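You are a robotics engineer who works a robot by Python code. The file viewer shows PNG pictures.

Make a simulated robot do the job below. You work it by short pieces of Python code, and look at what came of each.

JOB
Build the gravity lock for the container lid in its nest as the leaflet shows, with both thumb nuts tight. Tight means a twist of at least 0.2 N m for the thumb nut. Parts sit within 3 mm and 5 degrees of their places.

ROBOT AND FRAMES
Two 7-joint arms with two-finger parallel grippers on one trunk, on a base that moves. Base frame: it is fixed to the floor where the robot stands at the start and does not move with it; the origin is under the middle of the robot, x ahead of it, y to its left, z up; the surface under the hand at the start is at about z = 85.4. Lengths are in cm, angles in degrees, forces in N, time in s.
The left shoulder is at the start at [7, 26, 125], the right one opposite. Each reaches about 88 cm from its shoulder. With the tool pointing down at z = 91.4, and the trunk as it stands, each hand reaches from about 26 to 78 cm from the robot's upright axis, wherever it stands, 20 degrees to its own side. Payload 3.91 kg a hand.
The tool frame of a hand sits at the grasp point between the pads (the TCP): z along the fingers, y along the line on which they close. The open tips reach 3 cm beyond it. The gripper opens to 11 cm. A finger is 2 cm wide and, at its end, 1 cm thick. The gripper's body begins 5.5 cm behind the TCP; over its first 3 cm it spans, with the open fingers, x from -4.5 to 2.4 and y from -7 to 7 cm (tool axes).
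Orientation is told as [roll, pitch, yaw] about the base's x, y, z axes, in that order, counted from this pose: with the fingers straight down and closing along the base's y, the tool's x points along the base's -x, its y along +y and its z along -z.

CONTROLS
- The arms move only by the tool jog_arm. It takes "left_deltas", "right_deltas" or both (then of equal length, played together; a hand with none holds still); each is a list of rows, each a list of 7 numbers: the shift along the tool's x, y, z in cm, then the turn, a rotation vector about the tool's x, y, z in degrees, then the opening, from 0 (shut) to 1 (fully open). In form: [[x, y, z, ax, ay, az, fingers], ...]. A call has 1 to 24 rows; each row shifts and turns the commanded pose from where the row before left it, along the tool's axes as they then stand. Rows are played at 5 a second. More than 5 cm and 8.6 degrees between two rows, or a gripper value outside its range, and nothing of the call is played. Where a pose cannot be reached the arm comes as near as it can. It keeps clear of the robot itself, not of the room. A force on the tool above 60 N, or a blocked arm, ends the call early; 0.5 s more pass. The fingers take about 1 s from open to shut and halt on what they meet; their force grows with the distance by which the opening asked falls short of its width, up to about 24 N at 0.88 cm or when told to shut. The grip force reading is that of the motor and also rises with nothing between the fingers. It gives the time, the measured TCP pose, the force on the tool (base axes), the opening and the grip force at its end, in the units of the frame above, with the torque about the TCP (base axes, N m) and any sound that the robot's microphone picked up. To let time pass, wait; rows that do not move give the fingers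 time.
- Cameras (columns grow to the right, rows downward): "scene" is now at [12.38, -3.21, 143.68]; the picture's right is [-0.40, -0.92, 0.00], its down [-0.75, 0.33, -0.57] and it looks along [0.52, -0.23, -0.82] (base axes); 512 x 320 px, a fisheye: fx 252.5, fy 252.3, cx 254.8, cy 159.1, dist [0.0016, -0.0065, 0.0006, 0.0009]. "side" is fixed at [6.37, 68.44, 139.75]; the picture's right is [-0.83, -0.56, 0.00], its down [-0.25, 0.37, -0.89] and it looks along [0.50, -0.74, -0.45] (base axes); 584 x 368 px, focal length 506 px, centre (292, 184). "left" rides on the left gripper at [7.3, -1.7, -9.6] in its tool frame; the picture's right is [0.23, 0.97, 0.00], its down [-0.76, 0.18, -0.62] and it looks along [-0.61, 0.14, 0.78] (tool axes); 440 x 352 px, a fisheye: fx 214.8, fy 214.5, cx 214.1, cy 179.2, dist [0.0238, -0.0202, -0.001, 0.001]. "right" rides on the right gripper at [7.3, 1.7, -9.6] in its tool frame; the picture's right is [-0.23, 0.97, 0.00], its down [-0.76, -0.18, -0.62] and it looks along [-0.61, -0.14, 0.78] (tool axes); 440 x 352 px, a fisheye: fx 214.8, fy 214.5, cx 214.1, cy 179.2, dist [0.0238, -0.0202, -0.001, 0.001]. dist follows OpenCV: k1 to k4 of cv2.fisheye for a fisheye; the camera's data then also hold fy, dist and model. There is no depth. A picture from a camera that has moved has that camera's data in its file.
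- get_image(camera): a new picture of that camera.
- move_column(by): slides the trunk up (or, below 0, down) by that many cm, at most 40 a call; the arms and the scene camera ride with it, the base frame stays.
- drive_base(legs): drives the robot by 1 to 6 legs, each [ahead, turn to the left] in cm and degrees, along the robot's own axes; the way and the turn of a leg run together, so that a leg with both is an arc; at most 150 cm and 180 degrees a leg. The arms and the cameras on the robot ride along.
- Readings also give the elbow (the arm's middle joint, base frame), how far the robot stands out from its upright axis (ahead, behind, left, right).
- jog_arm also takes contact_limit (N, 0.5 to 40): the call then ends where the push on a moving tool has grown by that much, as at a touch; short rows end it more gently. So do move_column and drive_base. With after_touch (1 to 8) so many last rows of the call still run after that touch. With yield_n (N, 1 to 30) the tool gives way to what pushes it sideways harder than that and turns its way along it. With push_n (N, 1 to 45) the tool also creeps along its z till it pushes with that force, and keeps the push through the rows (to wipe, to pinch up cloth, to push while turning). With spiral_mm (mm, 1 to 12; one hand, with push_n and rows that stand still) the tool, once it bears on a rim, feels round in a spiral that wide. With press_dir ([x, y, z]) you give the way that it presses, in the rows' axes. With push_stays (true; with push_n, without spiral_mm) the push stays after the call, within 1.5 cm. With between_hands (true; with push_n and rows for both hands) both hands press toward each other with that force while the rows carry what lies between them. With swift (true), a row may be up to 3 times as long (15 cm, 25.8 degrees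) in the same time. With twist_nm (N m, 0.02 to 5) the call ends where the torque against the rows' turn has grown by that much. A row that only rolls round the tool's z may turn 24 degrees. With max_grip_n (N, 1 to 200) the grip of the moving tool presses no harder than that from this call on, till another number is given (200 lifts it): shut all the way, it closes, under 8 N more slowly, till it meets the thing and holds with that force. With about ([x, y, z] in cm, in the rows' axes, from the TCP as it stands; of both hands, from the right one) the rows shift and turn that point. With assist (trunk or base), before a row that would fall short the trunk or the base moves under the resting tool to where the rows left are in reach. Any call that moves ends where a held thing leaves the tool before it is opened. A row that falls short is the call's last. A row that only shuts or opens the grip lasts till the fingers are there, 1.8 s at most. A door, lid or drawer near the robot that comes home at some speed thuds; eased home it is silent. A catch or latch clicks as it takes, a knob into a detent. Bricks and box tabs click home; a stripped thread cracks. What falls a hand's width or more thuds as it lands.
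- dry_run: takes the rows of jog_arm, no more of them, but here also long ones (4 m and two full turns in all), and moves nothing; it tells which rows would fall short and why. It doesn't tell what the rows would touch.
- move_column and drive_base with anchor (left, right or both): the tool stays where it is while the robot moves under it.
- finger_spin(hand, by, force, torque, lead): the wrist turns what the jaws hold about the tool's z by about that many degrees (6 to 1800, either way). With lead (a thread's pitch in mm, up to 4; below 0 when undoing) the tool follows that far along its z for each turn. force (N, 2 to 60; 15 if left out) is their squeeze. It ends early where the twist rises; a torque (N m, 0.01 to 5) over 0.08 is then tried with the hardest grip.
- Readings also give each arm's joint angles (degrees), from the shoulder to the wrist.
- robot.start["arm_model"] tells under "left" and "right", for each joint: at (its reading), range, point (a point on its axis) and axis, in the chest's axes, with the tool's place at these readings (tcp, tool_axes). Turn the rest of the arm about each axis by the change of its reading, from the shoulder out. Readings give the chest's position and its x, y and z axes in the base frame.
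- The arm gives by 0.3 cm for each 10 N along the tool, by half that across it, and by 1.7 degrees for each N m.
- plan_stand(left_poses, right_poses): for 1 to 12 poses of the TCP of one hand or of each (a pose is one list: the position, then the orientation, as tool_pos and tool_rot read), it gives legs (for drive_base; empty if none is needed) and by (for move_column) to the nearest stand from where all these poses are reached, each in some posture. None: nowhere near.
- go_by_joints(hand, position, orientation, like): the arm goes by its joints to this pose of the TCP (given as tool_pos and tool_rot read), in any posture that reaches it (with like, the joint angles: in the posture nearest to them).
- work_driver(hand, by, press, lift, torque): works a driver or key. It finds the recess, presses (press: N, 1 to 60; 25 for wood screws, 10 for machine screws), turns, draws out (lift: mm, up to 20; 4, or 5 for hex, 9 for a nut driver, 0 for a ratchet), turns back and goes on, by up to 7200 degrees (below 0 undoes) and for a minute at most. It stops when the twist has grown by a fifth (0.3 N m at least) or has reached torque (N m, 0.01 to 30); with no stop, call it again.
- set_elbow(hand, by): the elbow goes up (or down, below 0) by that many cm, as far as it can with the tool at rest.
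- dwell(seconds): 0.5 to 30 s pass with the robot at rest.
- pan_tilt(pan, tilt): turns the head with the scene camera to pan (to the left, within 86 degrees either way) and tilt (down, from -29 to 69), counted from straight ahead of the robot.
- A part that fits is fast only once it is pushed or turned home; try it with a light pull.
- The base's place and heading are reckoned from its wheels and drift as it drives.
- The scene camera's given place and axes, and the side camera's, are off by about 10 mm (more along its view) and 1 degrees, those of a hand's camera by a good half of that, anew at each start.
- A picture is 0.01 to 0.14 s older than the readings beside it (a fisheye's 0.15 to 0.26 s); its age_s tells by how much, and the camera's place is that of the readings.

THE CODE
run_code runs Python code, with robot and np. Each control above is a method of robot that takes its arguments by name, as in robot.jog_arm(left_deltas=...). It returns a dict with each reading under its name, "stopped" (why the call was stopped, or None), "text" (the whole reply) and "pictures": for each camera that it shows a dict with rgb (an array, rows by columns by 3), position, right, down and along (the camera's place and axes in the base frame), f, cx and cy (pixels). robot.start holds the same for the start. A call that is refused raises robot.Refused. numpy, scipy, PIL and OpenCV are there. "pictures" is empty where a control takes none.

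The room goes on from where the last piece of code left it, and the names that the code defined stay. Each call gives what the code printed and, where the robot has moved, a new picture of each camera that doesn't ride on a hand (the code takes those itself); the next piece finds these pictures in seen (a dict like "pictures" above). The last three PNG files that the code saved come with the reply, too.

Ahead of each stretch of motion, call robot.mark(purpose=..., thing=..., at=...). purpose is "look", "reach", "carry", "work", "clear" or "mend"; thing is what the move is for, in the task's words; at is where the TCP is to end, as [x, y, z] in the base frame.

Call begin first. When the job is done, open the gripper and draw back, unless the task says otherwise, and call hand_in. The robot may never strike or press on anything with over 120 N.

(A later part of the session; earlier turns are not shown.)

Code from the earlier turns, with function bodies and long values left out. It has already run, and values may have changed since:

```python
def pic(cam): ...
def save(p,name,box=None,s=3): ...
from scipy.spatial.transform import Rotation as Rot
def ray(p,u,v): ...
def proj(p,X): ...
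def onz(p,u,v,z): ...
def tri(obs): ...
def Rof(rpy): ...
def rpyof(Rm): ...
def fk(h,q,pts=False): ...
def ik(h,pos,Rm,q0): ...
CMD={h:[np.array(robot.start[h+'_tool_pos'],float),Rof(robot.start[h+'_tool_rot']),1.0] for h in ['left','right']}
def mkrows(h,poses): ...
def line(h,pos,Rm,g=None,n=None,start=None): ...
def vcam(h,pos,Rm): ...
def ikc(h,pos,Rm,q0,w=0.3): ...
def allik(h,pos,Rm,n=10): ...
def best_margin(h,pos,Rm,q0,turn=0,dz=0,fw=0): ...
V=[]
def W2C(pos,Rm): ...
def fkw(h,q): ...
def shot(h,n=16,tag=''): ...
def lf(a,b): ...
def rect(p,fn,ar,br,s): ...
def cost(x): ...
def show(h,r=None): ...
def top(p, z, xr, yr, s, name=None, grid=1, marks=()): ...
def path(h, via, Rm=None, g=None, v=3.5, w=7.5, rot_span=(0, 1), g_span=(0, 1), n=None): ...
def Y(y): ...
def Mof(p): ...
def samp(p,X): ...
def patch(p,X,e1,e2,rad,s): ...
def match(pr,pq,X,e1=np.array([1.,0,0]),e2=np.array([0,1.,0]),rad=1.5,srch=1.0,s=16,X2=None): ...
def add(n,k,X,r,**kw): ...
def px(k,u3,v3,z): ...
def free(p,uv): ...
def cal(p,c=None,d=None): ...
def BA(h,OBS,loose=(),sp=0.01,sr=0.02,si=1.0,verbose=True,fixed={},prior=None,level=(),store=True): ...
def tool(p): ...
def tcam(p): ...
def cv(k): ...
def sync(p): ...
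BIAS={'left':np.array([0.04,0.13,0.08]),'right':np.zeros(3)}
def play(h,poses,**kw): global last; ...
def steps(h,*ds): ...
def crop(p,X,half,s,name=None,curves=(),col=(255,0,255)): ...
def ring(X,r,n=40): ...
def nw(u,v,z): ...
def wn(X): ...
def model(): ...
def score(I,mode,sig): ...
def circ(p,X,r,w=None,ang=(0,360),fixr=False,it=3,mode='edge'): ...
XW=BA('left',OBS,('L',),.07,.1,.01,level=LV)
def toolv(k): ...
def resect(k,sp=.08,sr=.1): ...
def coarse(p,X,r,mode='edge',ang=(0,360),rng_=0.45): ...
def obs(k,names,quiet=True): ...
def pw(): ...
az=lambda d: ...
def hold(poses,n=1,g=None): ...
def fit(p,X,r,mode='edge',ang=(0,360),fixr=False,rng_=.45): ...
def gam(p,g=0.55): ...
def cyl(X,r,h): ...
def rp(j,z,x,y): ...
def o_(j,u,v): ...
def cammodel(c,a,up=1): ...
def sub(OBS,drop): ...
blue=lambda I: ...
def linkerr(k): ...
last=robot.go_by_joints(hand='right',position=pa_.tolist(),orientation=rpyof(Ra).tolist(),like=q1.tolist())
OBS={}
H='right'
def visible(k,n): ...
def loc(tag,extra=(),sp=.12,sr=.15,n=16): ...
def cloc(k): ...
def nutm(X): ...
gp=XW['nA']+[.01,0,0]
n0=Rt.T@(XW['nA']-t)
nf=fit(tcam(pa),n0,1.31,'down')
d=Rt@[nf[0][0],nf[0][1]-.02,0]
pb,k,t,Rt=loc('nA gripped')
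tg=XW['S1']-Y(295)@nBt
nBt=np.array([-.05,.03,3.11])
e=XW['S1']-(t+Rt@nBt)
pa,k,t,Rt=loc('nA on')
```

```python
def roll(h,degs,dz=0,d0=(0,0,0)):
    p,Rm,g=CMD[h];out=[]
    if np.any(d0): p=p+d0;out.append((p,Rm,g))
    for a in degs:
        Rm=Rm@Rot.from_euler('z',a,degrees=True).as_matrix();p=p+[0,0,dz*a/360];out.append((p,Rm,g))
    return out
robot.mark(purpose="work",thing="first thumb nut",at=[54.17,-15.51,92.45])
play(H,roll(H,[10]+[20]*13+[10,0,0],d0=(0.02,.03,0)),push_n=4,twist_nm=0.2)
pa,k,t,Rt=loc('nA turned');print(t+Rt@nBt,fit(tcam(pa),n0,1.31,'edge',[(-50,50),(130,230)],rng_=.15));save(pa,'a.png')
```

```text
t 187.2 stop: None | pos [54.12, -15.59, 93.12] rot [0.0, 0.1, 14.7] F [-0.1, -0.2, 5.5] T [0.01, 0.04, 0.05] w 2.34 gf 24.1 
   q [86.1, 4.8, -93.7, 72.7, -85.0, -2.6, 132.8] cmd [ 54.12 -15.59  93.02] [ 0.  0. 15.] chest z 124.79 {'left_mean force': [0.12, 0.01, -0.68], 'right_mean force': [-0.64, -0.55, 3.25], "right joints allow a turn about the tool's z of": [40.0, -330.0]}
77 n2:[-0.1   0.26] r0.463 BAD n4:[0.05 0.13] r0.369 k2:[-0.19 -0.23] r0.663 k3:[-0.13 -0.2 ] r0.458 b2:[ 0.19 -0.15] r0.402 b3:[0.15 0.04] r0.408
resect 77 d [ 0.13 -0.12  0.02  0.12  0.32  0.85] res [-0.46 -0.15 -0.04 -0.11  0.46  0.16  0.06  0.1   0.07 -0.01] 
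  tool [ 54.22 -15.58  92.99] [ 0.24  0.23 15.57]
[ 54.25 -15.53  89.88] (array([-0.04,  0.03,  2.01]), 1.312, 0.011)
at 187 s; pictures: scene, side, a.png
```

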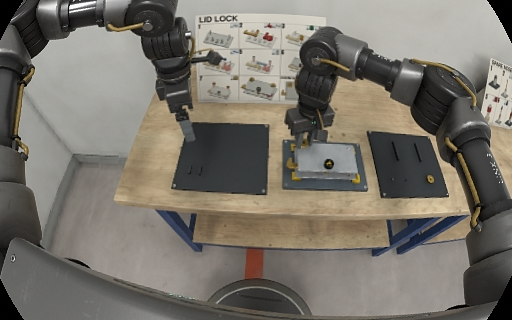

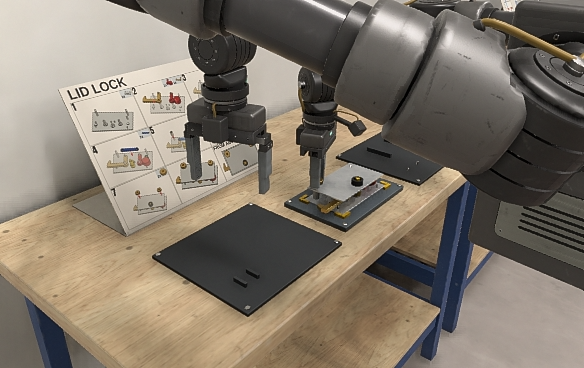

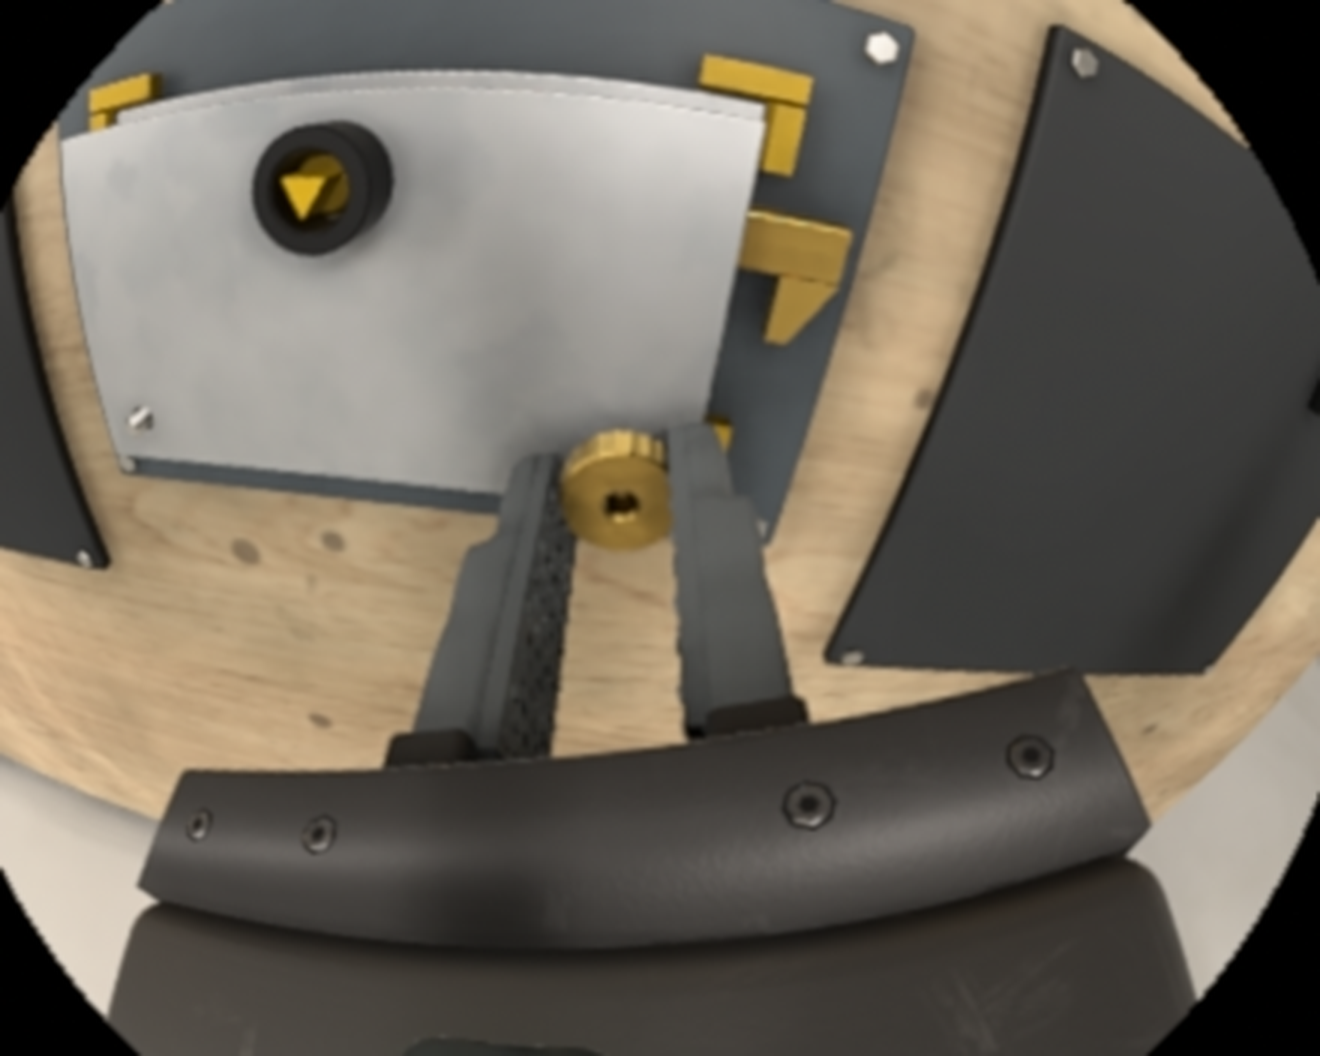

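```python
play(H,steps(H,(0,0,.12),(0,0,.1),(0,0,.08),(0,0,0),(0,0,0),(0,0,0)))
pa,k,t,Rt=loc('nA pull');print(t+Rt@nBt,fit(tcam(pa),n0,1.31,'edge',[(-50,50),(130,230)],rng_=.15))
```

```text
t 188.5 stop: None | pos [54.13, -15.59, 93.12] rot [-0.1, 0.2, 14.8] F [-2.8, -0.1, -1.6] T [-0.04, -0.08, -0.04] w 2.34 gf 23.9 
   q [88.3, 4.6, -98.1, 73.8, -81.7, 0.7, 134.2] cmd [ 54.12 -15.59  93.32] [ 0.  0. 15.] chest z 124.75 {'left_mean force': [-0.09, 0.28, 0.18], 'right_mean force': [-2.7, -0.47, -1.58], "right joints allow a turn about the tool's z of": [40.0, -330.0]}
78 n2:[0.18 0.54] r0.434 n4:[-0.03 -0.02] r0.369 k2:[ 0.03 -0.12] r0.651 k3:[ 0.   -0.11] r0.454 b2:[ 0.14 -0.01] r0.446 b3:[-0.03 -0.14] r0.408
resect 78 d [ 0.07  0.11 -0.   -0.06  0.2  -0.07] res [-4.34 -1.11 -0.95  0.    0.08 -0.39  0.42  0.2   0.12  0.12  0.19  0.3 ] 
  tool [ 54.18 -15.52  92.99] [ 0.01  0.25 14.73]
[ 54.21 -15.48  89.88] (array([-0.1 ,  0.05,  2.01]), 1.257, 0.017)
at 189 s; pictures: scene, side
```

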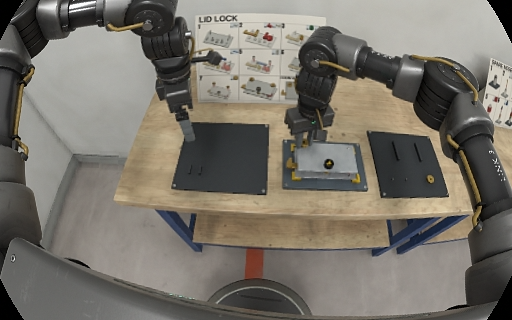

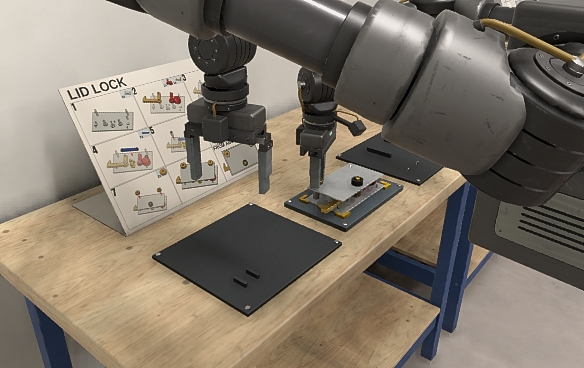

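```python
OBS['n2'].pop(78,None)
play(H,steps(H,(-.05,0,-.12)))
last=robot.finger_spin(hand=H,by=1800,force=15,torque=0.35,lead=1.0);print(last['text'])
CMD[H]=[np.array(last[H+'_tool_pos'])-BIAS[H],Y(last[H+'_tool_rot'][2]),last[H+'_grip_width']/11]
pa,k,t,Rt=loc('nA spun');save(pa,'a.png')
```

```text
t 189.0 stop: None | pos [54.13, -15.59, 93.12] rot [-0.1, 0.1, 14.8] F [-0.1, -0.9, 1.7] T [-0.04, -0.01, -0.04] w 2.34 gf 23.9 
   q [89.3, 4.5, -99.8, 74.4, -80.4, 1.9, 134.9] cmd [ 54.07 -15.59  93.2 ] [ 0.  0. 15.] chest z 124.6 {"right joints allow a turn about the tool's z of": [40.0, -330.0]}
t: 246.0
left_tool_pos: [53.68, 13.07, 104.96]
left_tool_rot: [0.0, 0.0, 101.7]
left_force: [0.8, 0.6, 0.4]
left_mean force: [-0.27, -0.42, 0.03]
left_ft_torque: [0.01, 0.01, 0.01]
left_grip_width: 11.0
left_grasp_force: 0.0
left_joint angles: [114.1, 29.9, -114.3, 109.2, -72.1, 15.7, -80.7]
left_elbow: [45.58, 35.03, 137.56]
right_tool_pos: [54.01, -15.45, 92.85]
right_tool_rot: [-0.6, 0.7, -5.7]
right_force: [0.3, 0.7, 0.5]
right_mean force: [0.16, 0.56, 0.06]
right_ft_torque: [0.0, 0.0, -0.04]
right_grip_width: 3.75
right_grasp_force: 0.1
right_joint angles: [87.0, 4.1, -96.2, 72.0, -83.7, -0.5, 153.4]
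right_elbow: [39.73, -33.29, 122.21]
trunk travel left (down, up): [-75.6, 18.4]
robot x, y, heading: [0.0, 0.19, -10.3]
stands out: [61.7, 28.4, 49.9, 32.7]
chest position: [0.14, -0.11, 124.94]
chest axes: [[0.984, -0.1783, -0.0003], [0.1783, 0.984, -0.0002], [0.0003, 0.0002, 1.0]]
head pan, tilt: [8.1, 55.0]
fingers rolled: 1460.0
strokes: 9
79 n2:[ 0.11 -0.09] r0.36 n3:[ 0.04 -0.18] r0.391 k2:[ 0.24 -0.23] r0.652 b2:[0.19 0.18] r0.375
resect 79 d [ 0.06  0.01 -0.16 -0.05  0.14 -0.24] res [-0.16  0.44 -0.03 -0.13 -0.13  0.04  0.52 -0.25] 
  tool [ 54.15 -15.6   92.71] [-0.56  0.8  -6.03]
at 246 s; pictures: scene, side, a.png
```

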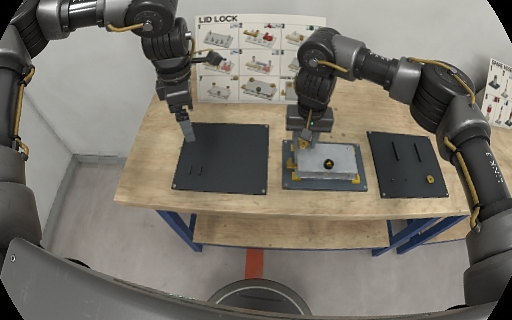

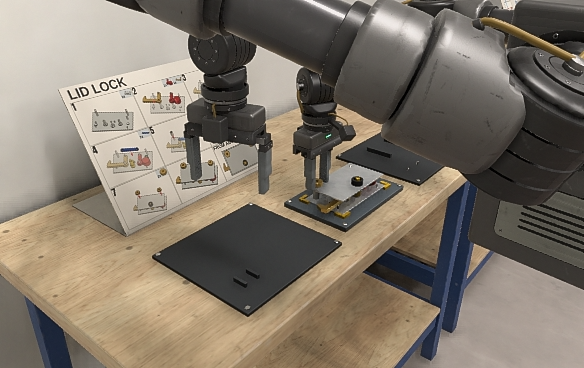

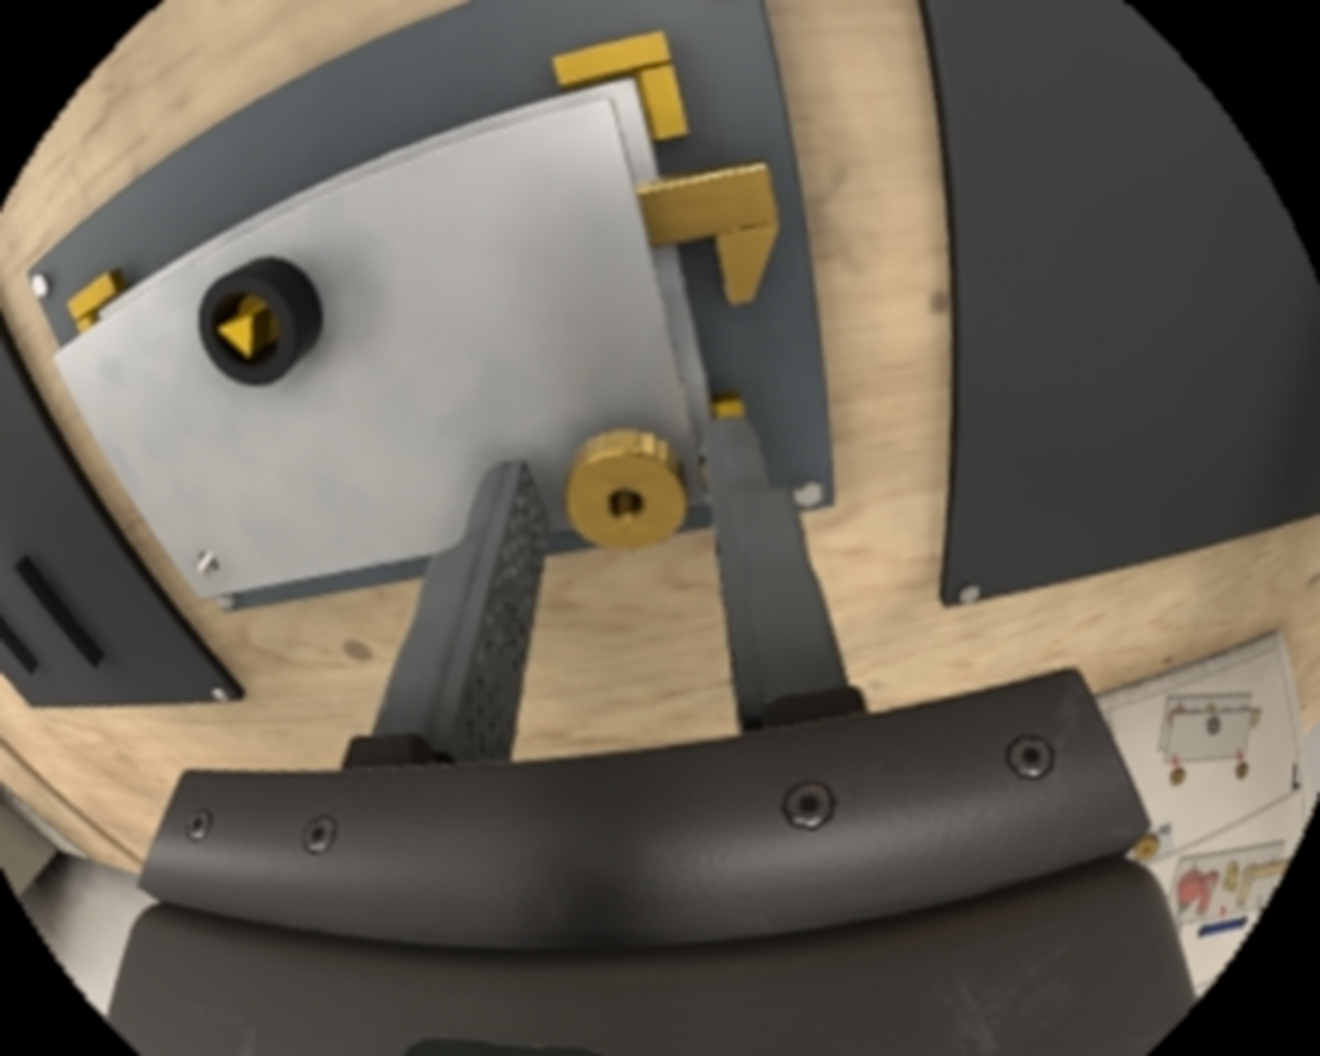

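```python
robot.mark(purpose="work",thing="first thumb nut",at=[54.0,-15.45,92.55])
r=robot.finger_spin(hand='right',by=1800,force=15,torque=0.35,lead=1.0)
last=r
print(r['text'])
```

```text
t: 272.5
left_tool_pos: [53.68, 13.07, 104.96]
left_tool_rot: [0.0, 0.0, 101.7]
left_force: [-0.6, 0.3, -0.2]
left_mean force: [0.32, -0.01, -0.06]
left_ft_torque: [-0.01, -0.02, 0.02]
left_grip_width: 11.0
left_grasp_force: 0.0
left_joint angles: [114.1, 29.9, -114.3, 109.2, -72.1, 15.7, -80.7]
left_elbow: [45.58, 35.03, 137.56]
right_tool_pos: [54.3, -15.54, 92.65]
right_tool_rot: [0.5, -0.2, 176.7]
right_force: [0.2, 0.9, 0.3]
right_mean force: [-0.11, -0.23, 0.58]
right_ft_torque: [0.03, -0.01, -0.01]
right_grip_width: 3.75
right_grasp_force: 0.1
right_joint angles: [95.3, 2.4, -113.2, 76.5, -69.2, 10.4, -22.1]
right_elbow: [39.79, -32.28, 126.99]
trunk travel left (down, up): [-75.8, 18.2]
robot x, y, heading: [0.0, 0.19, -10.3]
stands out: [66.4, 28.4, 49.9, 32.9]
chest position: [0.14, -0.12, 124.93]
chest axes: [[0.984, -0.1782, -0.0003], [0.1782, 0.984, -0.0001], [0.0003, 0.0001, 1.0]]
head pan, tilt: [8.1, 55.0]
fingers rolled: 232.0
strokes: 5
stopped: the twist at the wrist rose to the torque asked for
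at 273 s; pictures: scene, side
```

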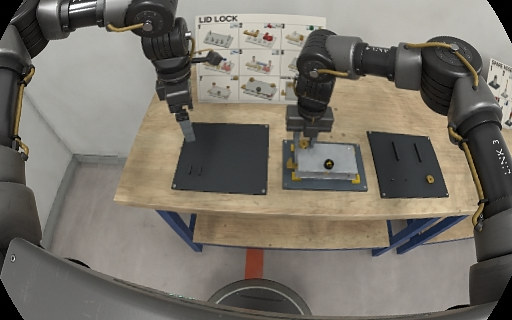

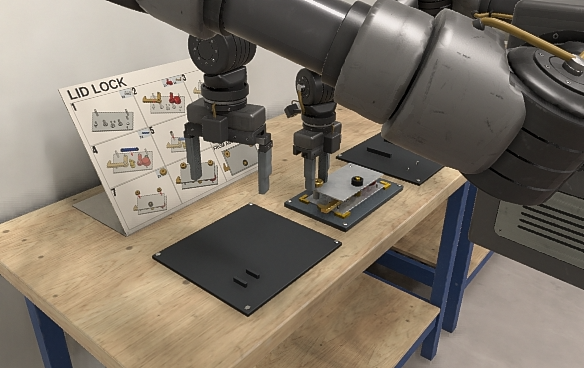

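```python
CMD[H]=[np.array(last[H+'_tool_pos'])-BIAS[H],Y(last[H+'_tool_rot'][2]),last[H+'_grip_width']/11]
print(CMD[H],BIAS[H])
p,k,t,Rt=loc('n1t')
print(t)
ps=shot('side',n=16,tag='n1side'); pc=shot('scene',n=16,tag='n1scene')
save(ps,'a.png',(270,140,420,240),7)
save(p,'b.png',(0,0,440,352),2)
```

```text
[array([ 54.3 , -15.54,  92.55]), array([[ 1.  , -0.06,  0.  ],
       [-0.06, -1.  ,  0.  ],
       [ 0.  ,  0.  , -1.  ]]), 0.3409090909090909] [0.  0.  0.1]
80 n1:[ 0.11 -0.03] r0.379 n2:[ 0.1  -0.23] r0.376 n3:[ 0.15 -0.1 ] r0.447 n4:[-0.14 -0.05] r0.403 k2:[ 0.12 -0.13] r0.674 k3:[ 0.12 -0.12] r0.466 b2:[ 0.09 -0.05] r0.405
resect 80 d [-0.12  0.11 -0.07 -0.07 -0.03 -0.08] res [ 0.59  0.17 -0.48 -0.13  0.33  0.43 -0.28 -0.74 -0.25 -0.01  0.06 -0.06  0.06  0.06] 
  tool [ 54.27 -15.48  92.61] [  0.59  -0.17 176.55]
[ 54.27 -15.48  92.61]
at 273 s; pictures: a.png, b.png
```

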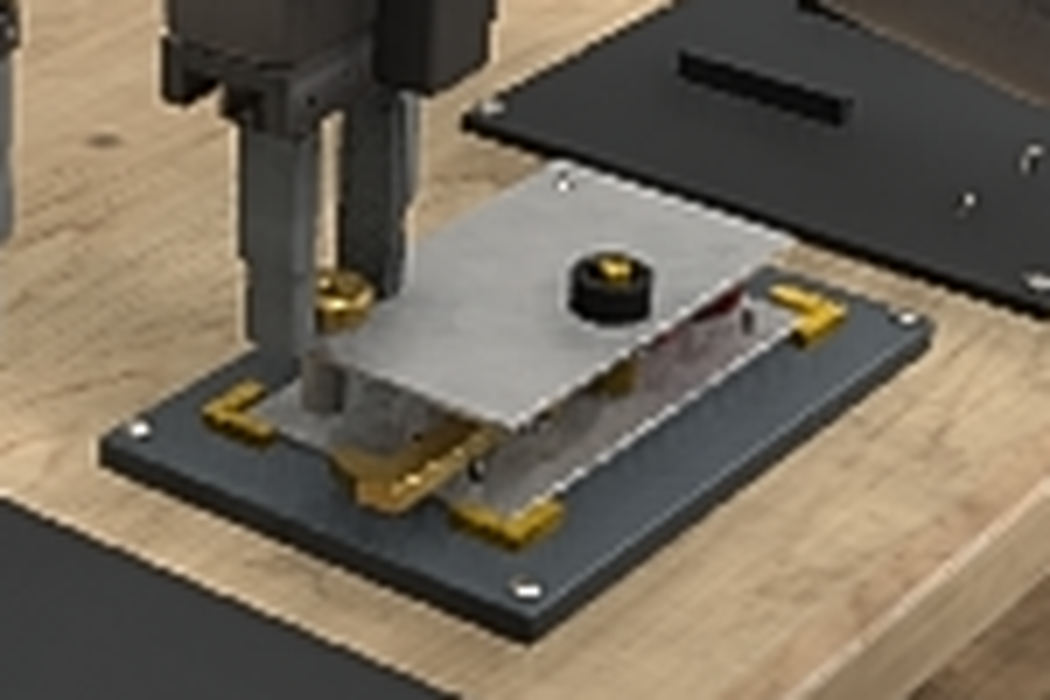

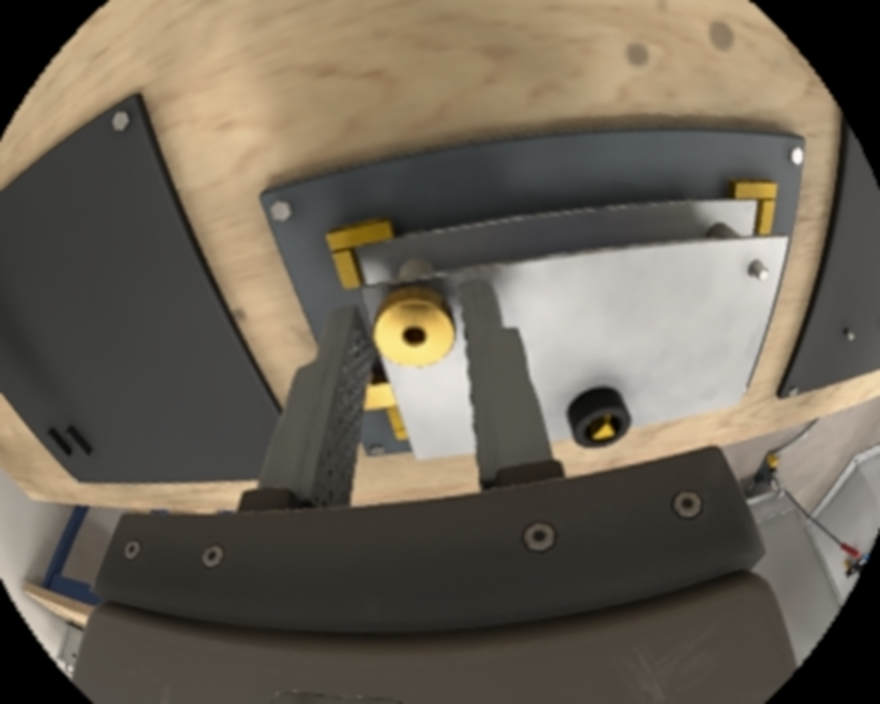

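```python
pv=cv(k)
for z in (90.3,90.43,90.55,90.7):
    X=np.array([54.17,-15.51,z])
    print(z,fit(pv,X,1.3,'down'))
X=np.array([54.17,-15.51,90.43])
crop(pv,X,35,14,'a.png',curves=[ring(X,1.3),ring(X-[0,0,1.1],1.3),ring(X,0.3)])
print(XW['S1'],XW['S2'],XW['nB'],nBt,n0)
```

```text
90.3 (array([ 54.06, -15.46,  90.3 ]), 1.29, 0.016)
90.43 (array([ 54.14, -15.49,  90.43]), 1.276, 0.017)
90.55 (array([ 54.23, -15.52,  90.55]), 1.261, 0.016)
90.7 (array([ 54.33, -15.56,  90.7 ]), 1.245, 0.017)
crop origin 171 132 scale 14
[ 54.17 -15.51  89.9 ] [ 52.94 -28.62  89.9 ] [ 42.61 -56.11  86.9 ] [-0.05  0.03  3.11] [-0.    0.06  2.01]
at 273 s; pictures: a.png
```

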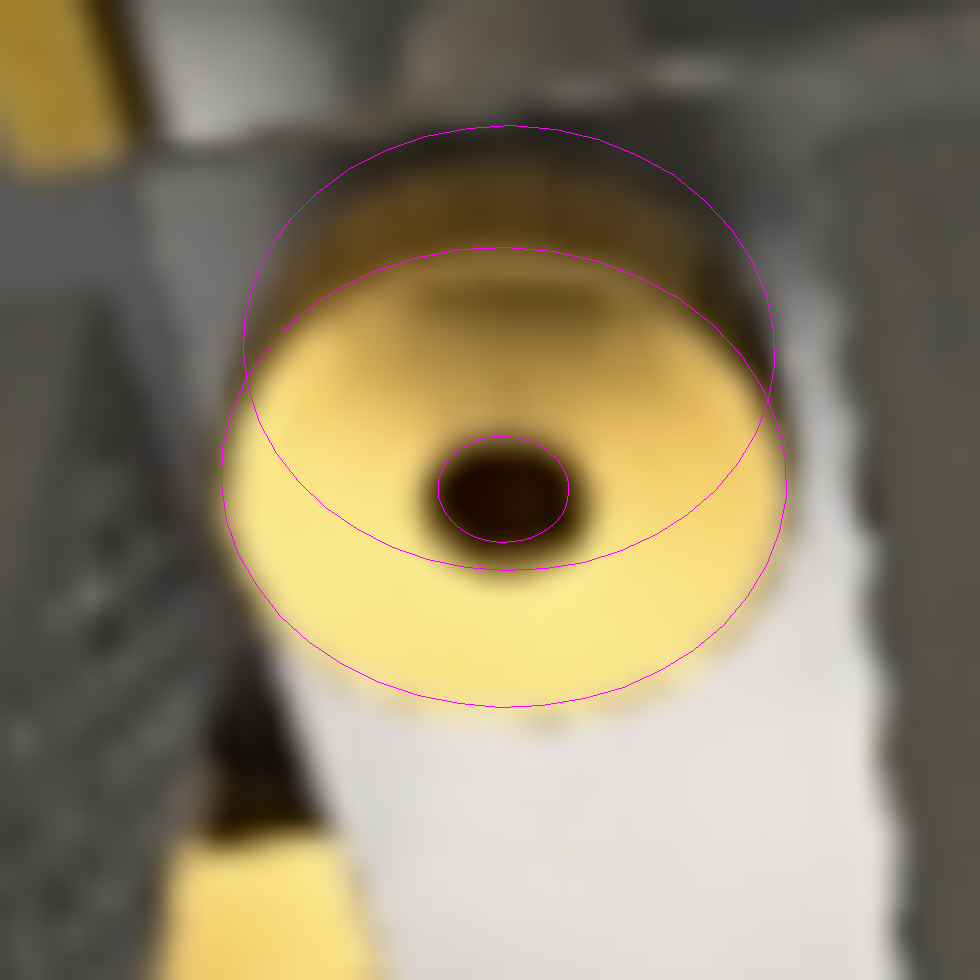

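```python
nB=XW['nB'].copy()
robot.mark(purpose="reach",thing="second thumb nut",at=[nB[0],nB[1],89.1])
p0=CMD[H][0]
P=path(H,[[p0[0],p0[1],96.5],[p0[0]-1,p0[1]-4,98.5],[nB[0]+1.5,nB[1]+5,97.5],[nB[0],nB[1],95],[nB[0],nB[1],92]],Y(225),0.38,rot_span=(0.08,0.92))
print(len(P),robot.dry_run(right_deltas=mkrows(H,P))['text'])
play(H,hold(P,2))
p,k,t,Rt=loc('nBh',extra=['nB'])
save(p,'a.png',None,2)
print(fit(cv(k),nB,1.3,'down'))
```

```text
16 every row is in reach
t 276.2 stop: None | pos [42.51, -56.09, 92.52] rot [0.0, -0.5, -135.1] F [0.8, 0.2, 0.0] T [-0.02, -0.03, 0.01] w 4.04 gf 0.1 
   q [103.6, 53.0, -126.9, 88.8, -64.6, 8.3, -110.1] cmd [ 42.61 -56.11  92.  ] [   0.    0. -135.] chest z 124.91 {'left_mean force': [0.06, 0.46, -0.67], 'right_mean force': [0.24, 0.08, -0.57], "right joints allow a turn about the tool's z of": [290.0, -60.0]}
81 r3:[-0.04  0.04] r0.383 r4:[0.06 0.  ] r0.387 nB:[0.06 0.09] r0.341
resect 81 d [-0.06 -0.12  0.05  0.18 -0.16  0.  ] res [ 0.12 -0.35 -0.06 -0.07 -0.07  0.36] 
  tool [ 42.57 -56.24  92.62] [   0.2    -0.3  -135.15]
(array([ 42.65, -56.09,  86.9 ]), 1.312, 0.013)
at 276 s; pictures: scene, side, a.png
```

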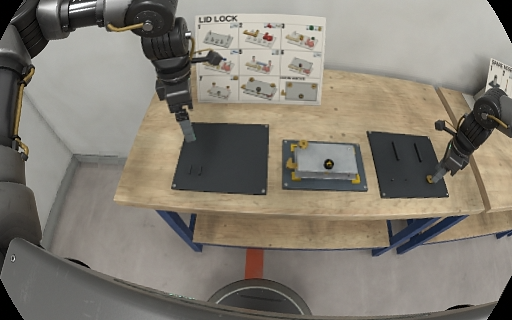

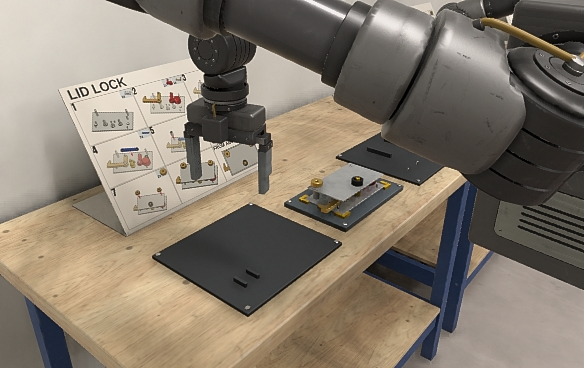

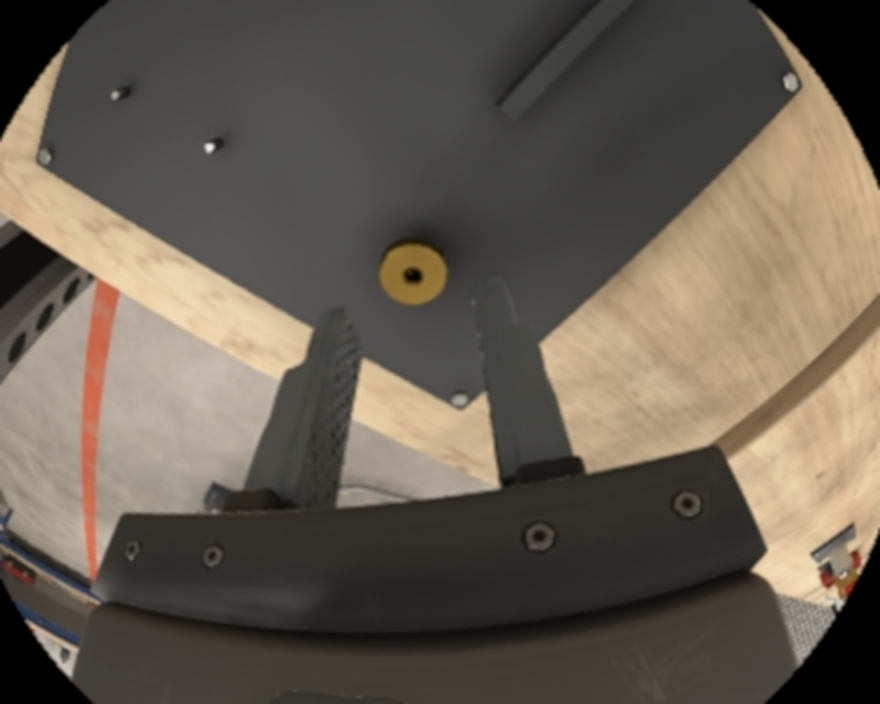

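```python
CMD[H][0]=np.array([t[0],t[1],92.5]);CMD[H][1]=Rof([0.08,-0.47,-135.1])
tg=np.array([42.65,-56.09,89.05])
P=path(H,[tg],Y(225),0.33,v=1.2)
play(H,hold(P,2),contact_limit=5)
p,k,t,Rt=loc('nBd',extra=['nB'])
print(fit(tcam(p),n0,1.31,'down'))
save(p,'a.png',None,2)
for v in V[-14:]: print(v['i'],v['tag'],v['rd'][H+'_tool_pos'],v['rd'][H+'_tool_rot'],v['rd'][H+'_grip_width'])
```

```text
t 278.2 stop: None | pos [42.58, -55.99, 89.06] rot [0.2, 0.1, -135.2] F [0.0, 0.1, -0.2] T [0.01, -0.02, 0.02] w 3.76 gf 0.0 
   q [97.6, 52.8, -124.9, 86.5, -61.3, 6.3, -111.2] cmd [ 42.65 -56.09  89.05] [   0.    0. -135.] chest z 125.02 {'left_mean force': [0.08, 0.0, 0.17], 'right_mean force': [0.02, -0.31, -0.1], "right joints allow a turn about the tool's z of": [290.0, -60.0]}
82 nB:[-0.06  0.04] r0.339
resect 82 d [ 0.04 -0.04 -0.01 -0.01 -0.02  0.01] res [ 0.01 -0.  ] 
  tool [ 42.55 -56.11  89.01] [   0.16    0.18 -135.3 ]
(array([0.1 , 0.03, 2.01]), 1.304, 0.013)
69 cover seated2 [50.21, -21.71, 91.78] [-0.2, 0.1, -95.5] 9.18
70 cover released [50.31, -21.92, 96.65] [-0.2, 0.1, -95.5] 10.96
71 over nA [44.77, -43.64, 92.24] [0.2, 0.2, -75.3] 4.2
72 nA astride [44.72, -43.46, 89.04] [0.0, 0.3, -75.2] 3.57
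73 nA gripped [44.76, -43.47, 89.01] [0.0, 0.3, -75.2] 2.35
74 nA hover [54.01, -15.25, 95.72] [0.4, 0.2, -65.4] 2.35
75 nA low [54.22, -15.51, 93.47] [0.4, 0.2, -65.4] 2.35
76 nA on [54.1, -15.49, 93.18] [0.2, 0.1, -65.4] 2.35
77 nA turned [54.12, -15.59, 93.12] [0.0, 0.1, 14.7] 2.34
78 nA pull [54.13, -15.59, 93.12] [-0.1, 0.2, 14.8] 2.34
79 nA spun [54.01, -15.45, 92.85] [-0.6, 0.7, -5.7] 3.75
80 n1t [54.3, -15.54, 92.65] [0.5, -0.2, 176.7] 3.75
81 nBh [42.51, -56.09, 92.52] [0.0, -0.5, -135.1] 4.04
82 nBd [42.58, -55.99, 89.06] [0.2, 0.1, -135.2] 3.76
at 278 s; pictures: scene, side, a.png
```

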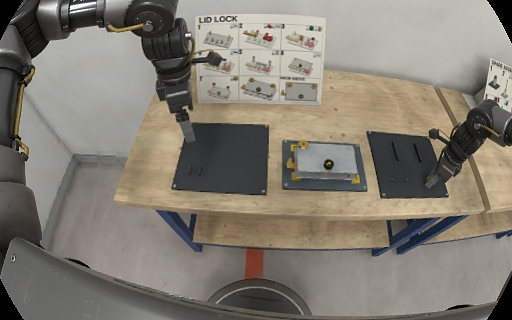

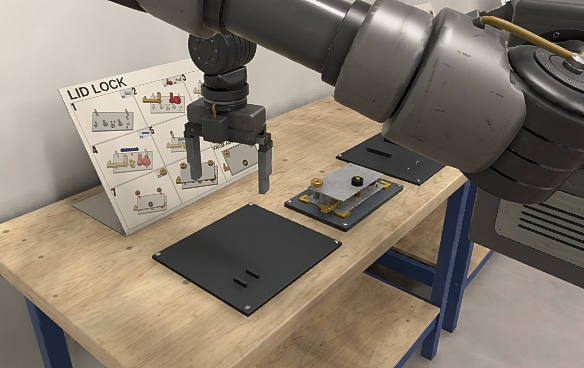

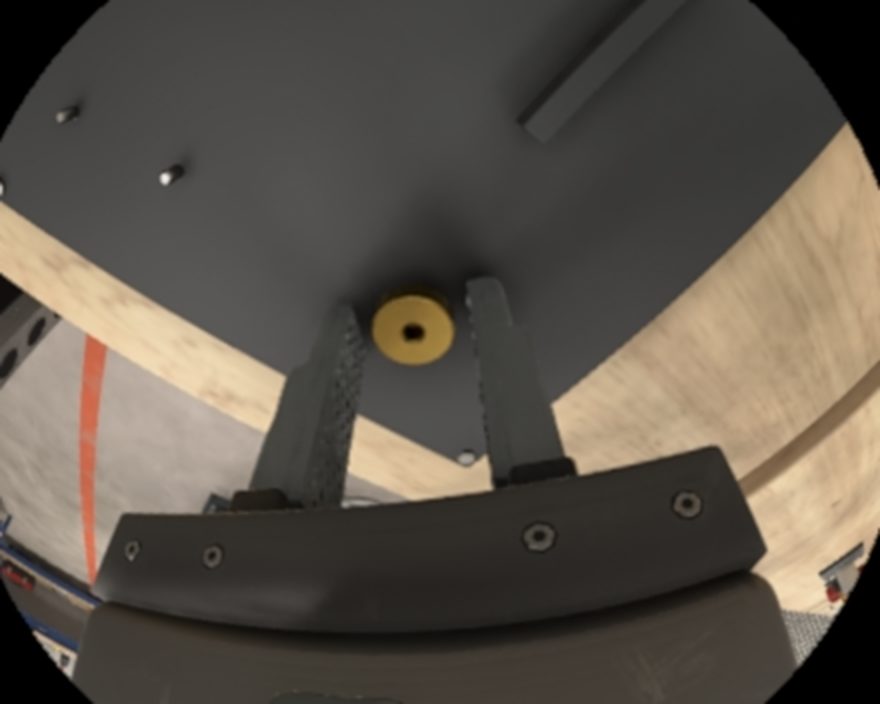

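```python
for i in (72,73,74,75,76): print(i,fit(tcam(V[i]),n0,1.31,'down'))
d=CMD[H][1]@np.array([0.06,-0.02,0])
play(H,steps(H,(*d,0.33),(0,0,0,0.0),(0,0,0)))
p,k,t,Rt=loc('nBg',extra=['nB'])
print(fit(tcam(p),n0,1.31,'down'))
save(p,'a.png',(130,100,290,230),6)
```

```text
72 (array([-0.03,  0.07,  2.01]), 1.308, 0.012)
73 (array([-0.04,  0.01,  2.01]), 1.321, 0.013)
74 (array([-0.14,  0.39,  2.01]), 1.257, 0.039)
75 (array([-0.06,  0.39,  2.01]), 1.272, 0.035)
76 (array([ 0.06, -0.02,  2.01]), 1.235, 0.023)
t 279.1 stop: None | pos [42.64, -55.84, 89.09] rot [0.2, 0.1, -135.2] F [0.5, 0.6, 0.9] T [-0.02, 0.01, -0.01] w 2.5 gf 23.9 
   q [97.6, 52.7, -124.8, 86.5, -61.3, 6.2, -111.1] cmd [ 42.68 -56.03  89.05] [   0.    0. -135.] chest z 125.02 {'left_mean force': [0.15, -0.15, 0.5], 'right_mean force': [0.29, 0.5, 0.0], "right joints allow a turn about the tool's z of": [290.0, -60.0]}
83 nB:[-0.12  0.16] r0.319
resect 83 d [ 0.1  -0.15 -0.02 -0.04 -0.03  0.03] res [ 0.02 -0.  ] 
  tool [ 42.7  -56.01  89.12] [   0.23    0.15 -135.29]
(array([-0.  ,  0.05,  2.01]), 1.309, 0.012)
at 279 s; pictures: scene, side, a.png
```

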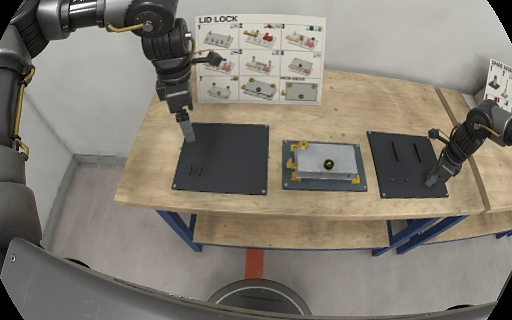

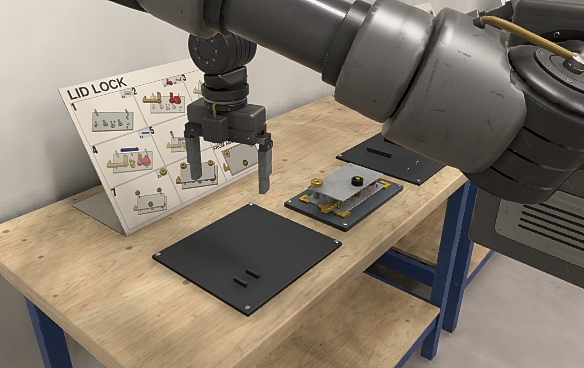

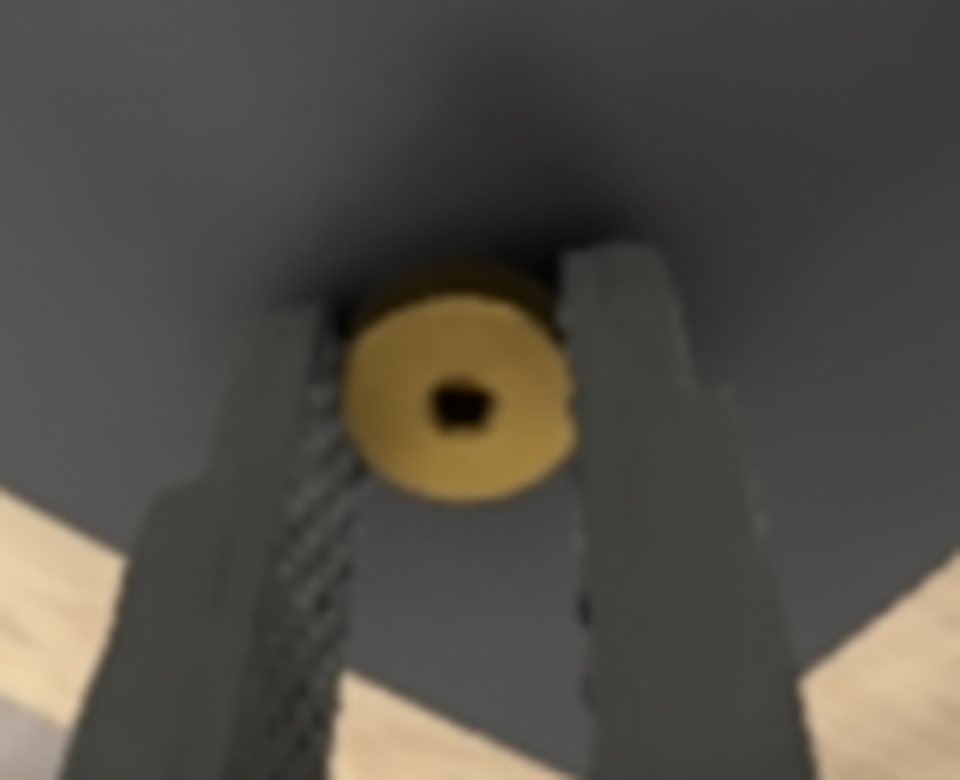

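```python
S2=XW['S2'].copy()
nBt2=np.array([-0.04,0.05,3.15])
robot.mark(purpose="carry",thing="second thumb nut",at=[S2[0],S2[1],93.15])
p0=CMD[H][0]
P=path(H,[[p0[0],p0[1],94],[p0[0]+2,p0[1]+5,97.5],[S2[0]-0.7,S2[1]-2,98],[S2[0],S2[1],95.3]],Y(285),0.0,rot_span=(0.08,0.92))
print(len(P),robot.dry_run(right_deltas=mkrows(H,P))['text'])
play(H,hold(P,2))
p,k,t,Rt=loc('nB hover')
pv=cv(k)
save(p,'a.png',None,2)
crop(pv,t+Rt@np.array([0,0,4]),45,10,'b.png',curves=[ring(S2,0.3),ring(S2-[0,0,0.57],0.3),ring(t+Rt@(nBt2-[0,0,1.1]),1.3)])
```

```text
12 every row is in reach
t 282.0 stop: None | pos [52.93, -28.38, 95.56] rot [-0.2, -0.1, -75.2] F [0.2, 0.2, 0.1] T [-0.01, -0.01, 0.03] w 2.5 gf 24.3 
   q [102.0, 18.6, -119.6, 87.7, -64.9, 12.4, -136.2] cmd [ 52.94 -28.62  95.3 ] [  0.   0. -75.] chest z 124.84 {'left_mean force': [0.19, -0.09, -0.09], 'right_mean force': [0.16, 0.06, -0.89], "right joints allow a turn about the tool's z of": [310.0, -40.0]}
84 n3:[0.12 0.22] r0.351 k2:[0.03 0.17] r0.666 k3:[0.04 0.15] r0.461 r1:[-0.05  0.21] r0.452 r4:[0.09 0.25] r0.378
resect 84 d [-0.08 -0.12  0.06 -0.08  0.    0.15] res [ 0.34 -0.03  0.09 -0.03 -0.15 -0.02 -0.12  0.05 -0.04  0.05] 
  tool [ 52.91 -28.4   95.3 ] [ -0.12  -0.03 -75.24]
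crop origin 162 106 scale 10
at 282 s; pictures: scene, side, a.png, b.png
```

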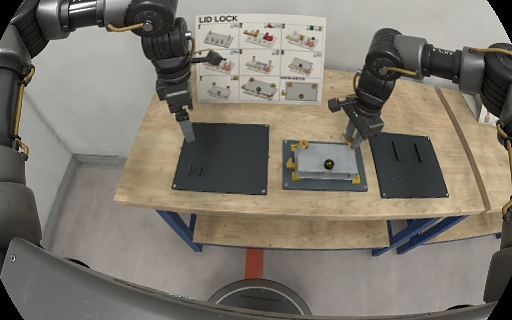

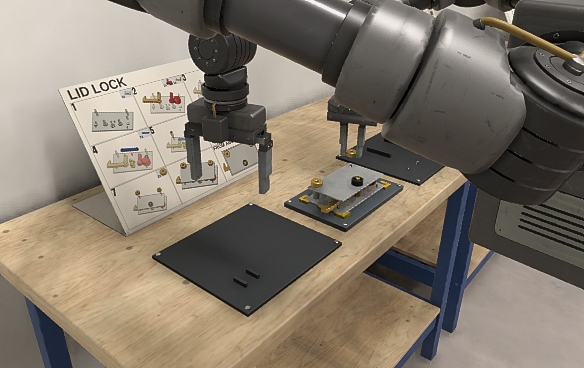

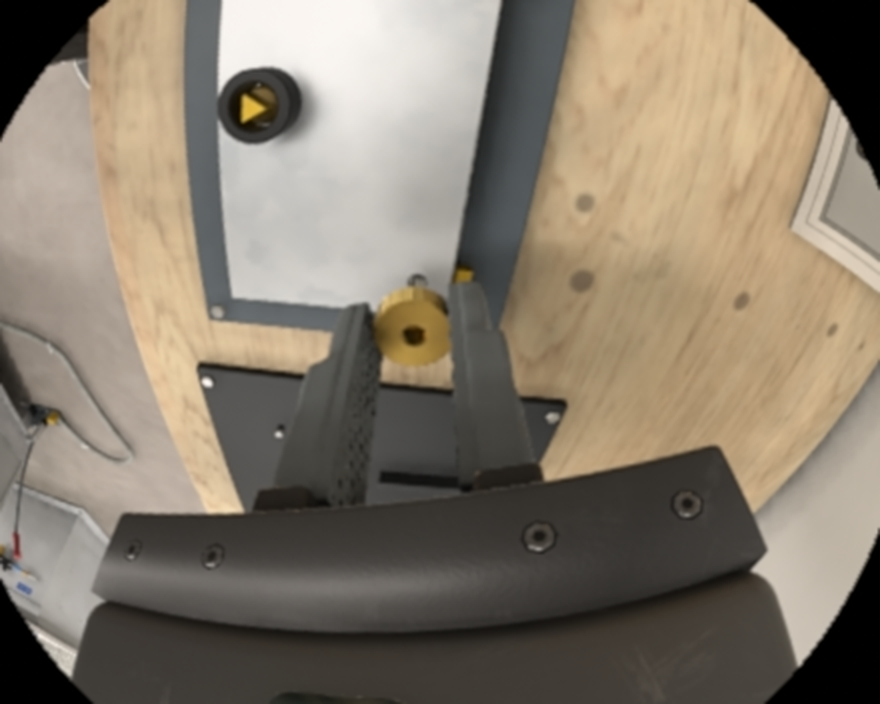

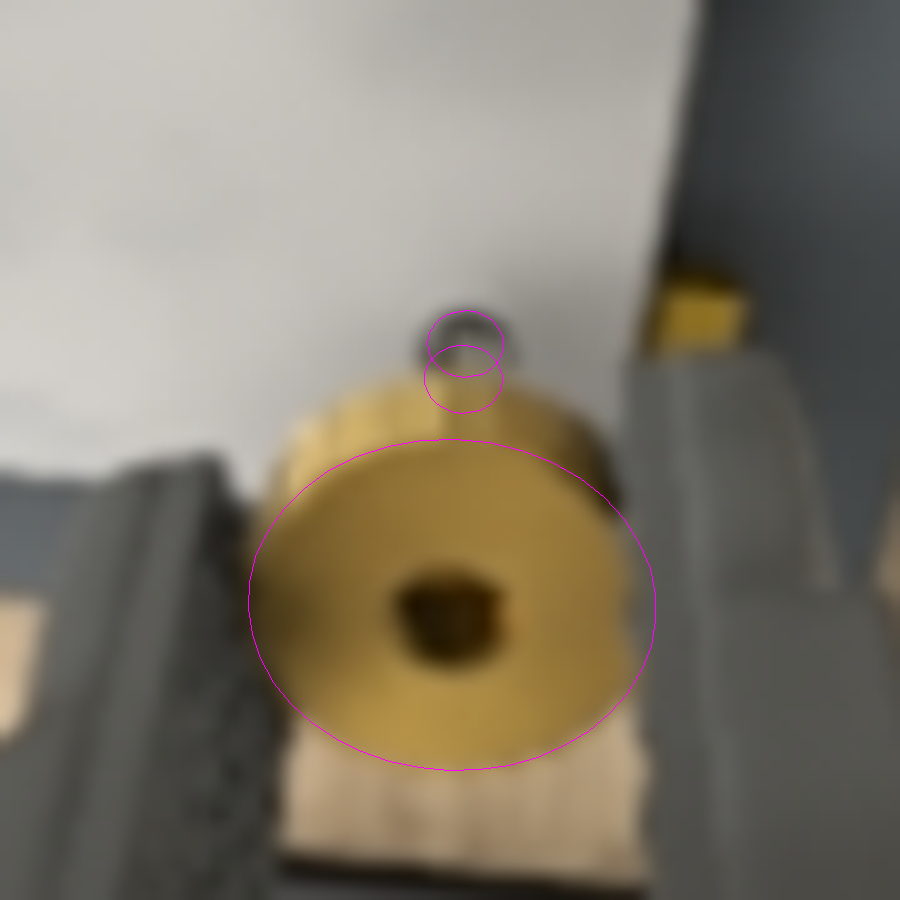

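```python
S2c=S2+[0.02,0.0,0]
CMD[H][0]=t.copy()
tg=S2c-Rt@nBt2+[0,0,0.25]
print(tg)
play(H,hold(path(H,[tg],v=0.9),2),contact_limit=4)
p,k,t,Rt=loc('nB low')
print('nut bottom',t+Rt@nBt2,'stud',S2c)
save(p,'a.png',None,2)
ps=shot('side',n=16);save(ps,'b.png',(300,130,400,200),9)
```

```text
[ 52.91 -28.59  93.3 ]
t 283.5 stop: None | pos [52.74, -28.7, 93.25] rot [-0.1, -0.1, -75.3] F [-0.7, 0.4, 0.0] T [0.04, -0.03, 0.01] w 2.5 gf 24.8 
   q [99.9, 18.7, -120.3, 86.8, -63.5, 10.8, -136.9] cmd [ 52.91 -28.59  93.3 ] [  0.   0. -75.] chest z 124.84 {'left_mean force': [0.46, 0.51, 0.09], 'right_mean force': [0.23, 0.05, -0.77], "right joints allow a turn about the tool's z of": [310.0, -40.0]}
85 n3:[-0.04 -0.04] r0.354 k2:[ 0.05 -0.01] r0.671 k3:[0.03 0.01] r0.466 r1:[ 0.01 -0.11] r0.438 r4:[-0.08 -0.07] r0.362
resect 85 d [-0.   -0.05 -0.06  0.09 -0.    0.  ] res [ 0.33 -0.17  0.02 -0.04 -0.12 -0.04 -0.11  0.12 -0.01  0.08] 
  tool [ 52.89 -28.7   93.23] [  0.01   0.04 -75.33]
nut bottom [ 52.95 -28.72  90.08] stud [ 52.96 -28.62  89.9 ]
at 284 s; pictures: scene, side, a.png, b.png
```

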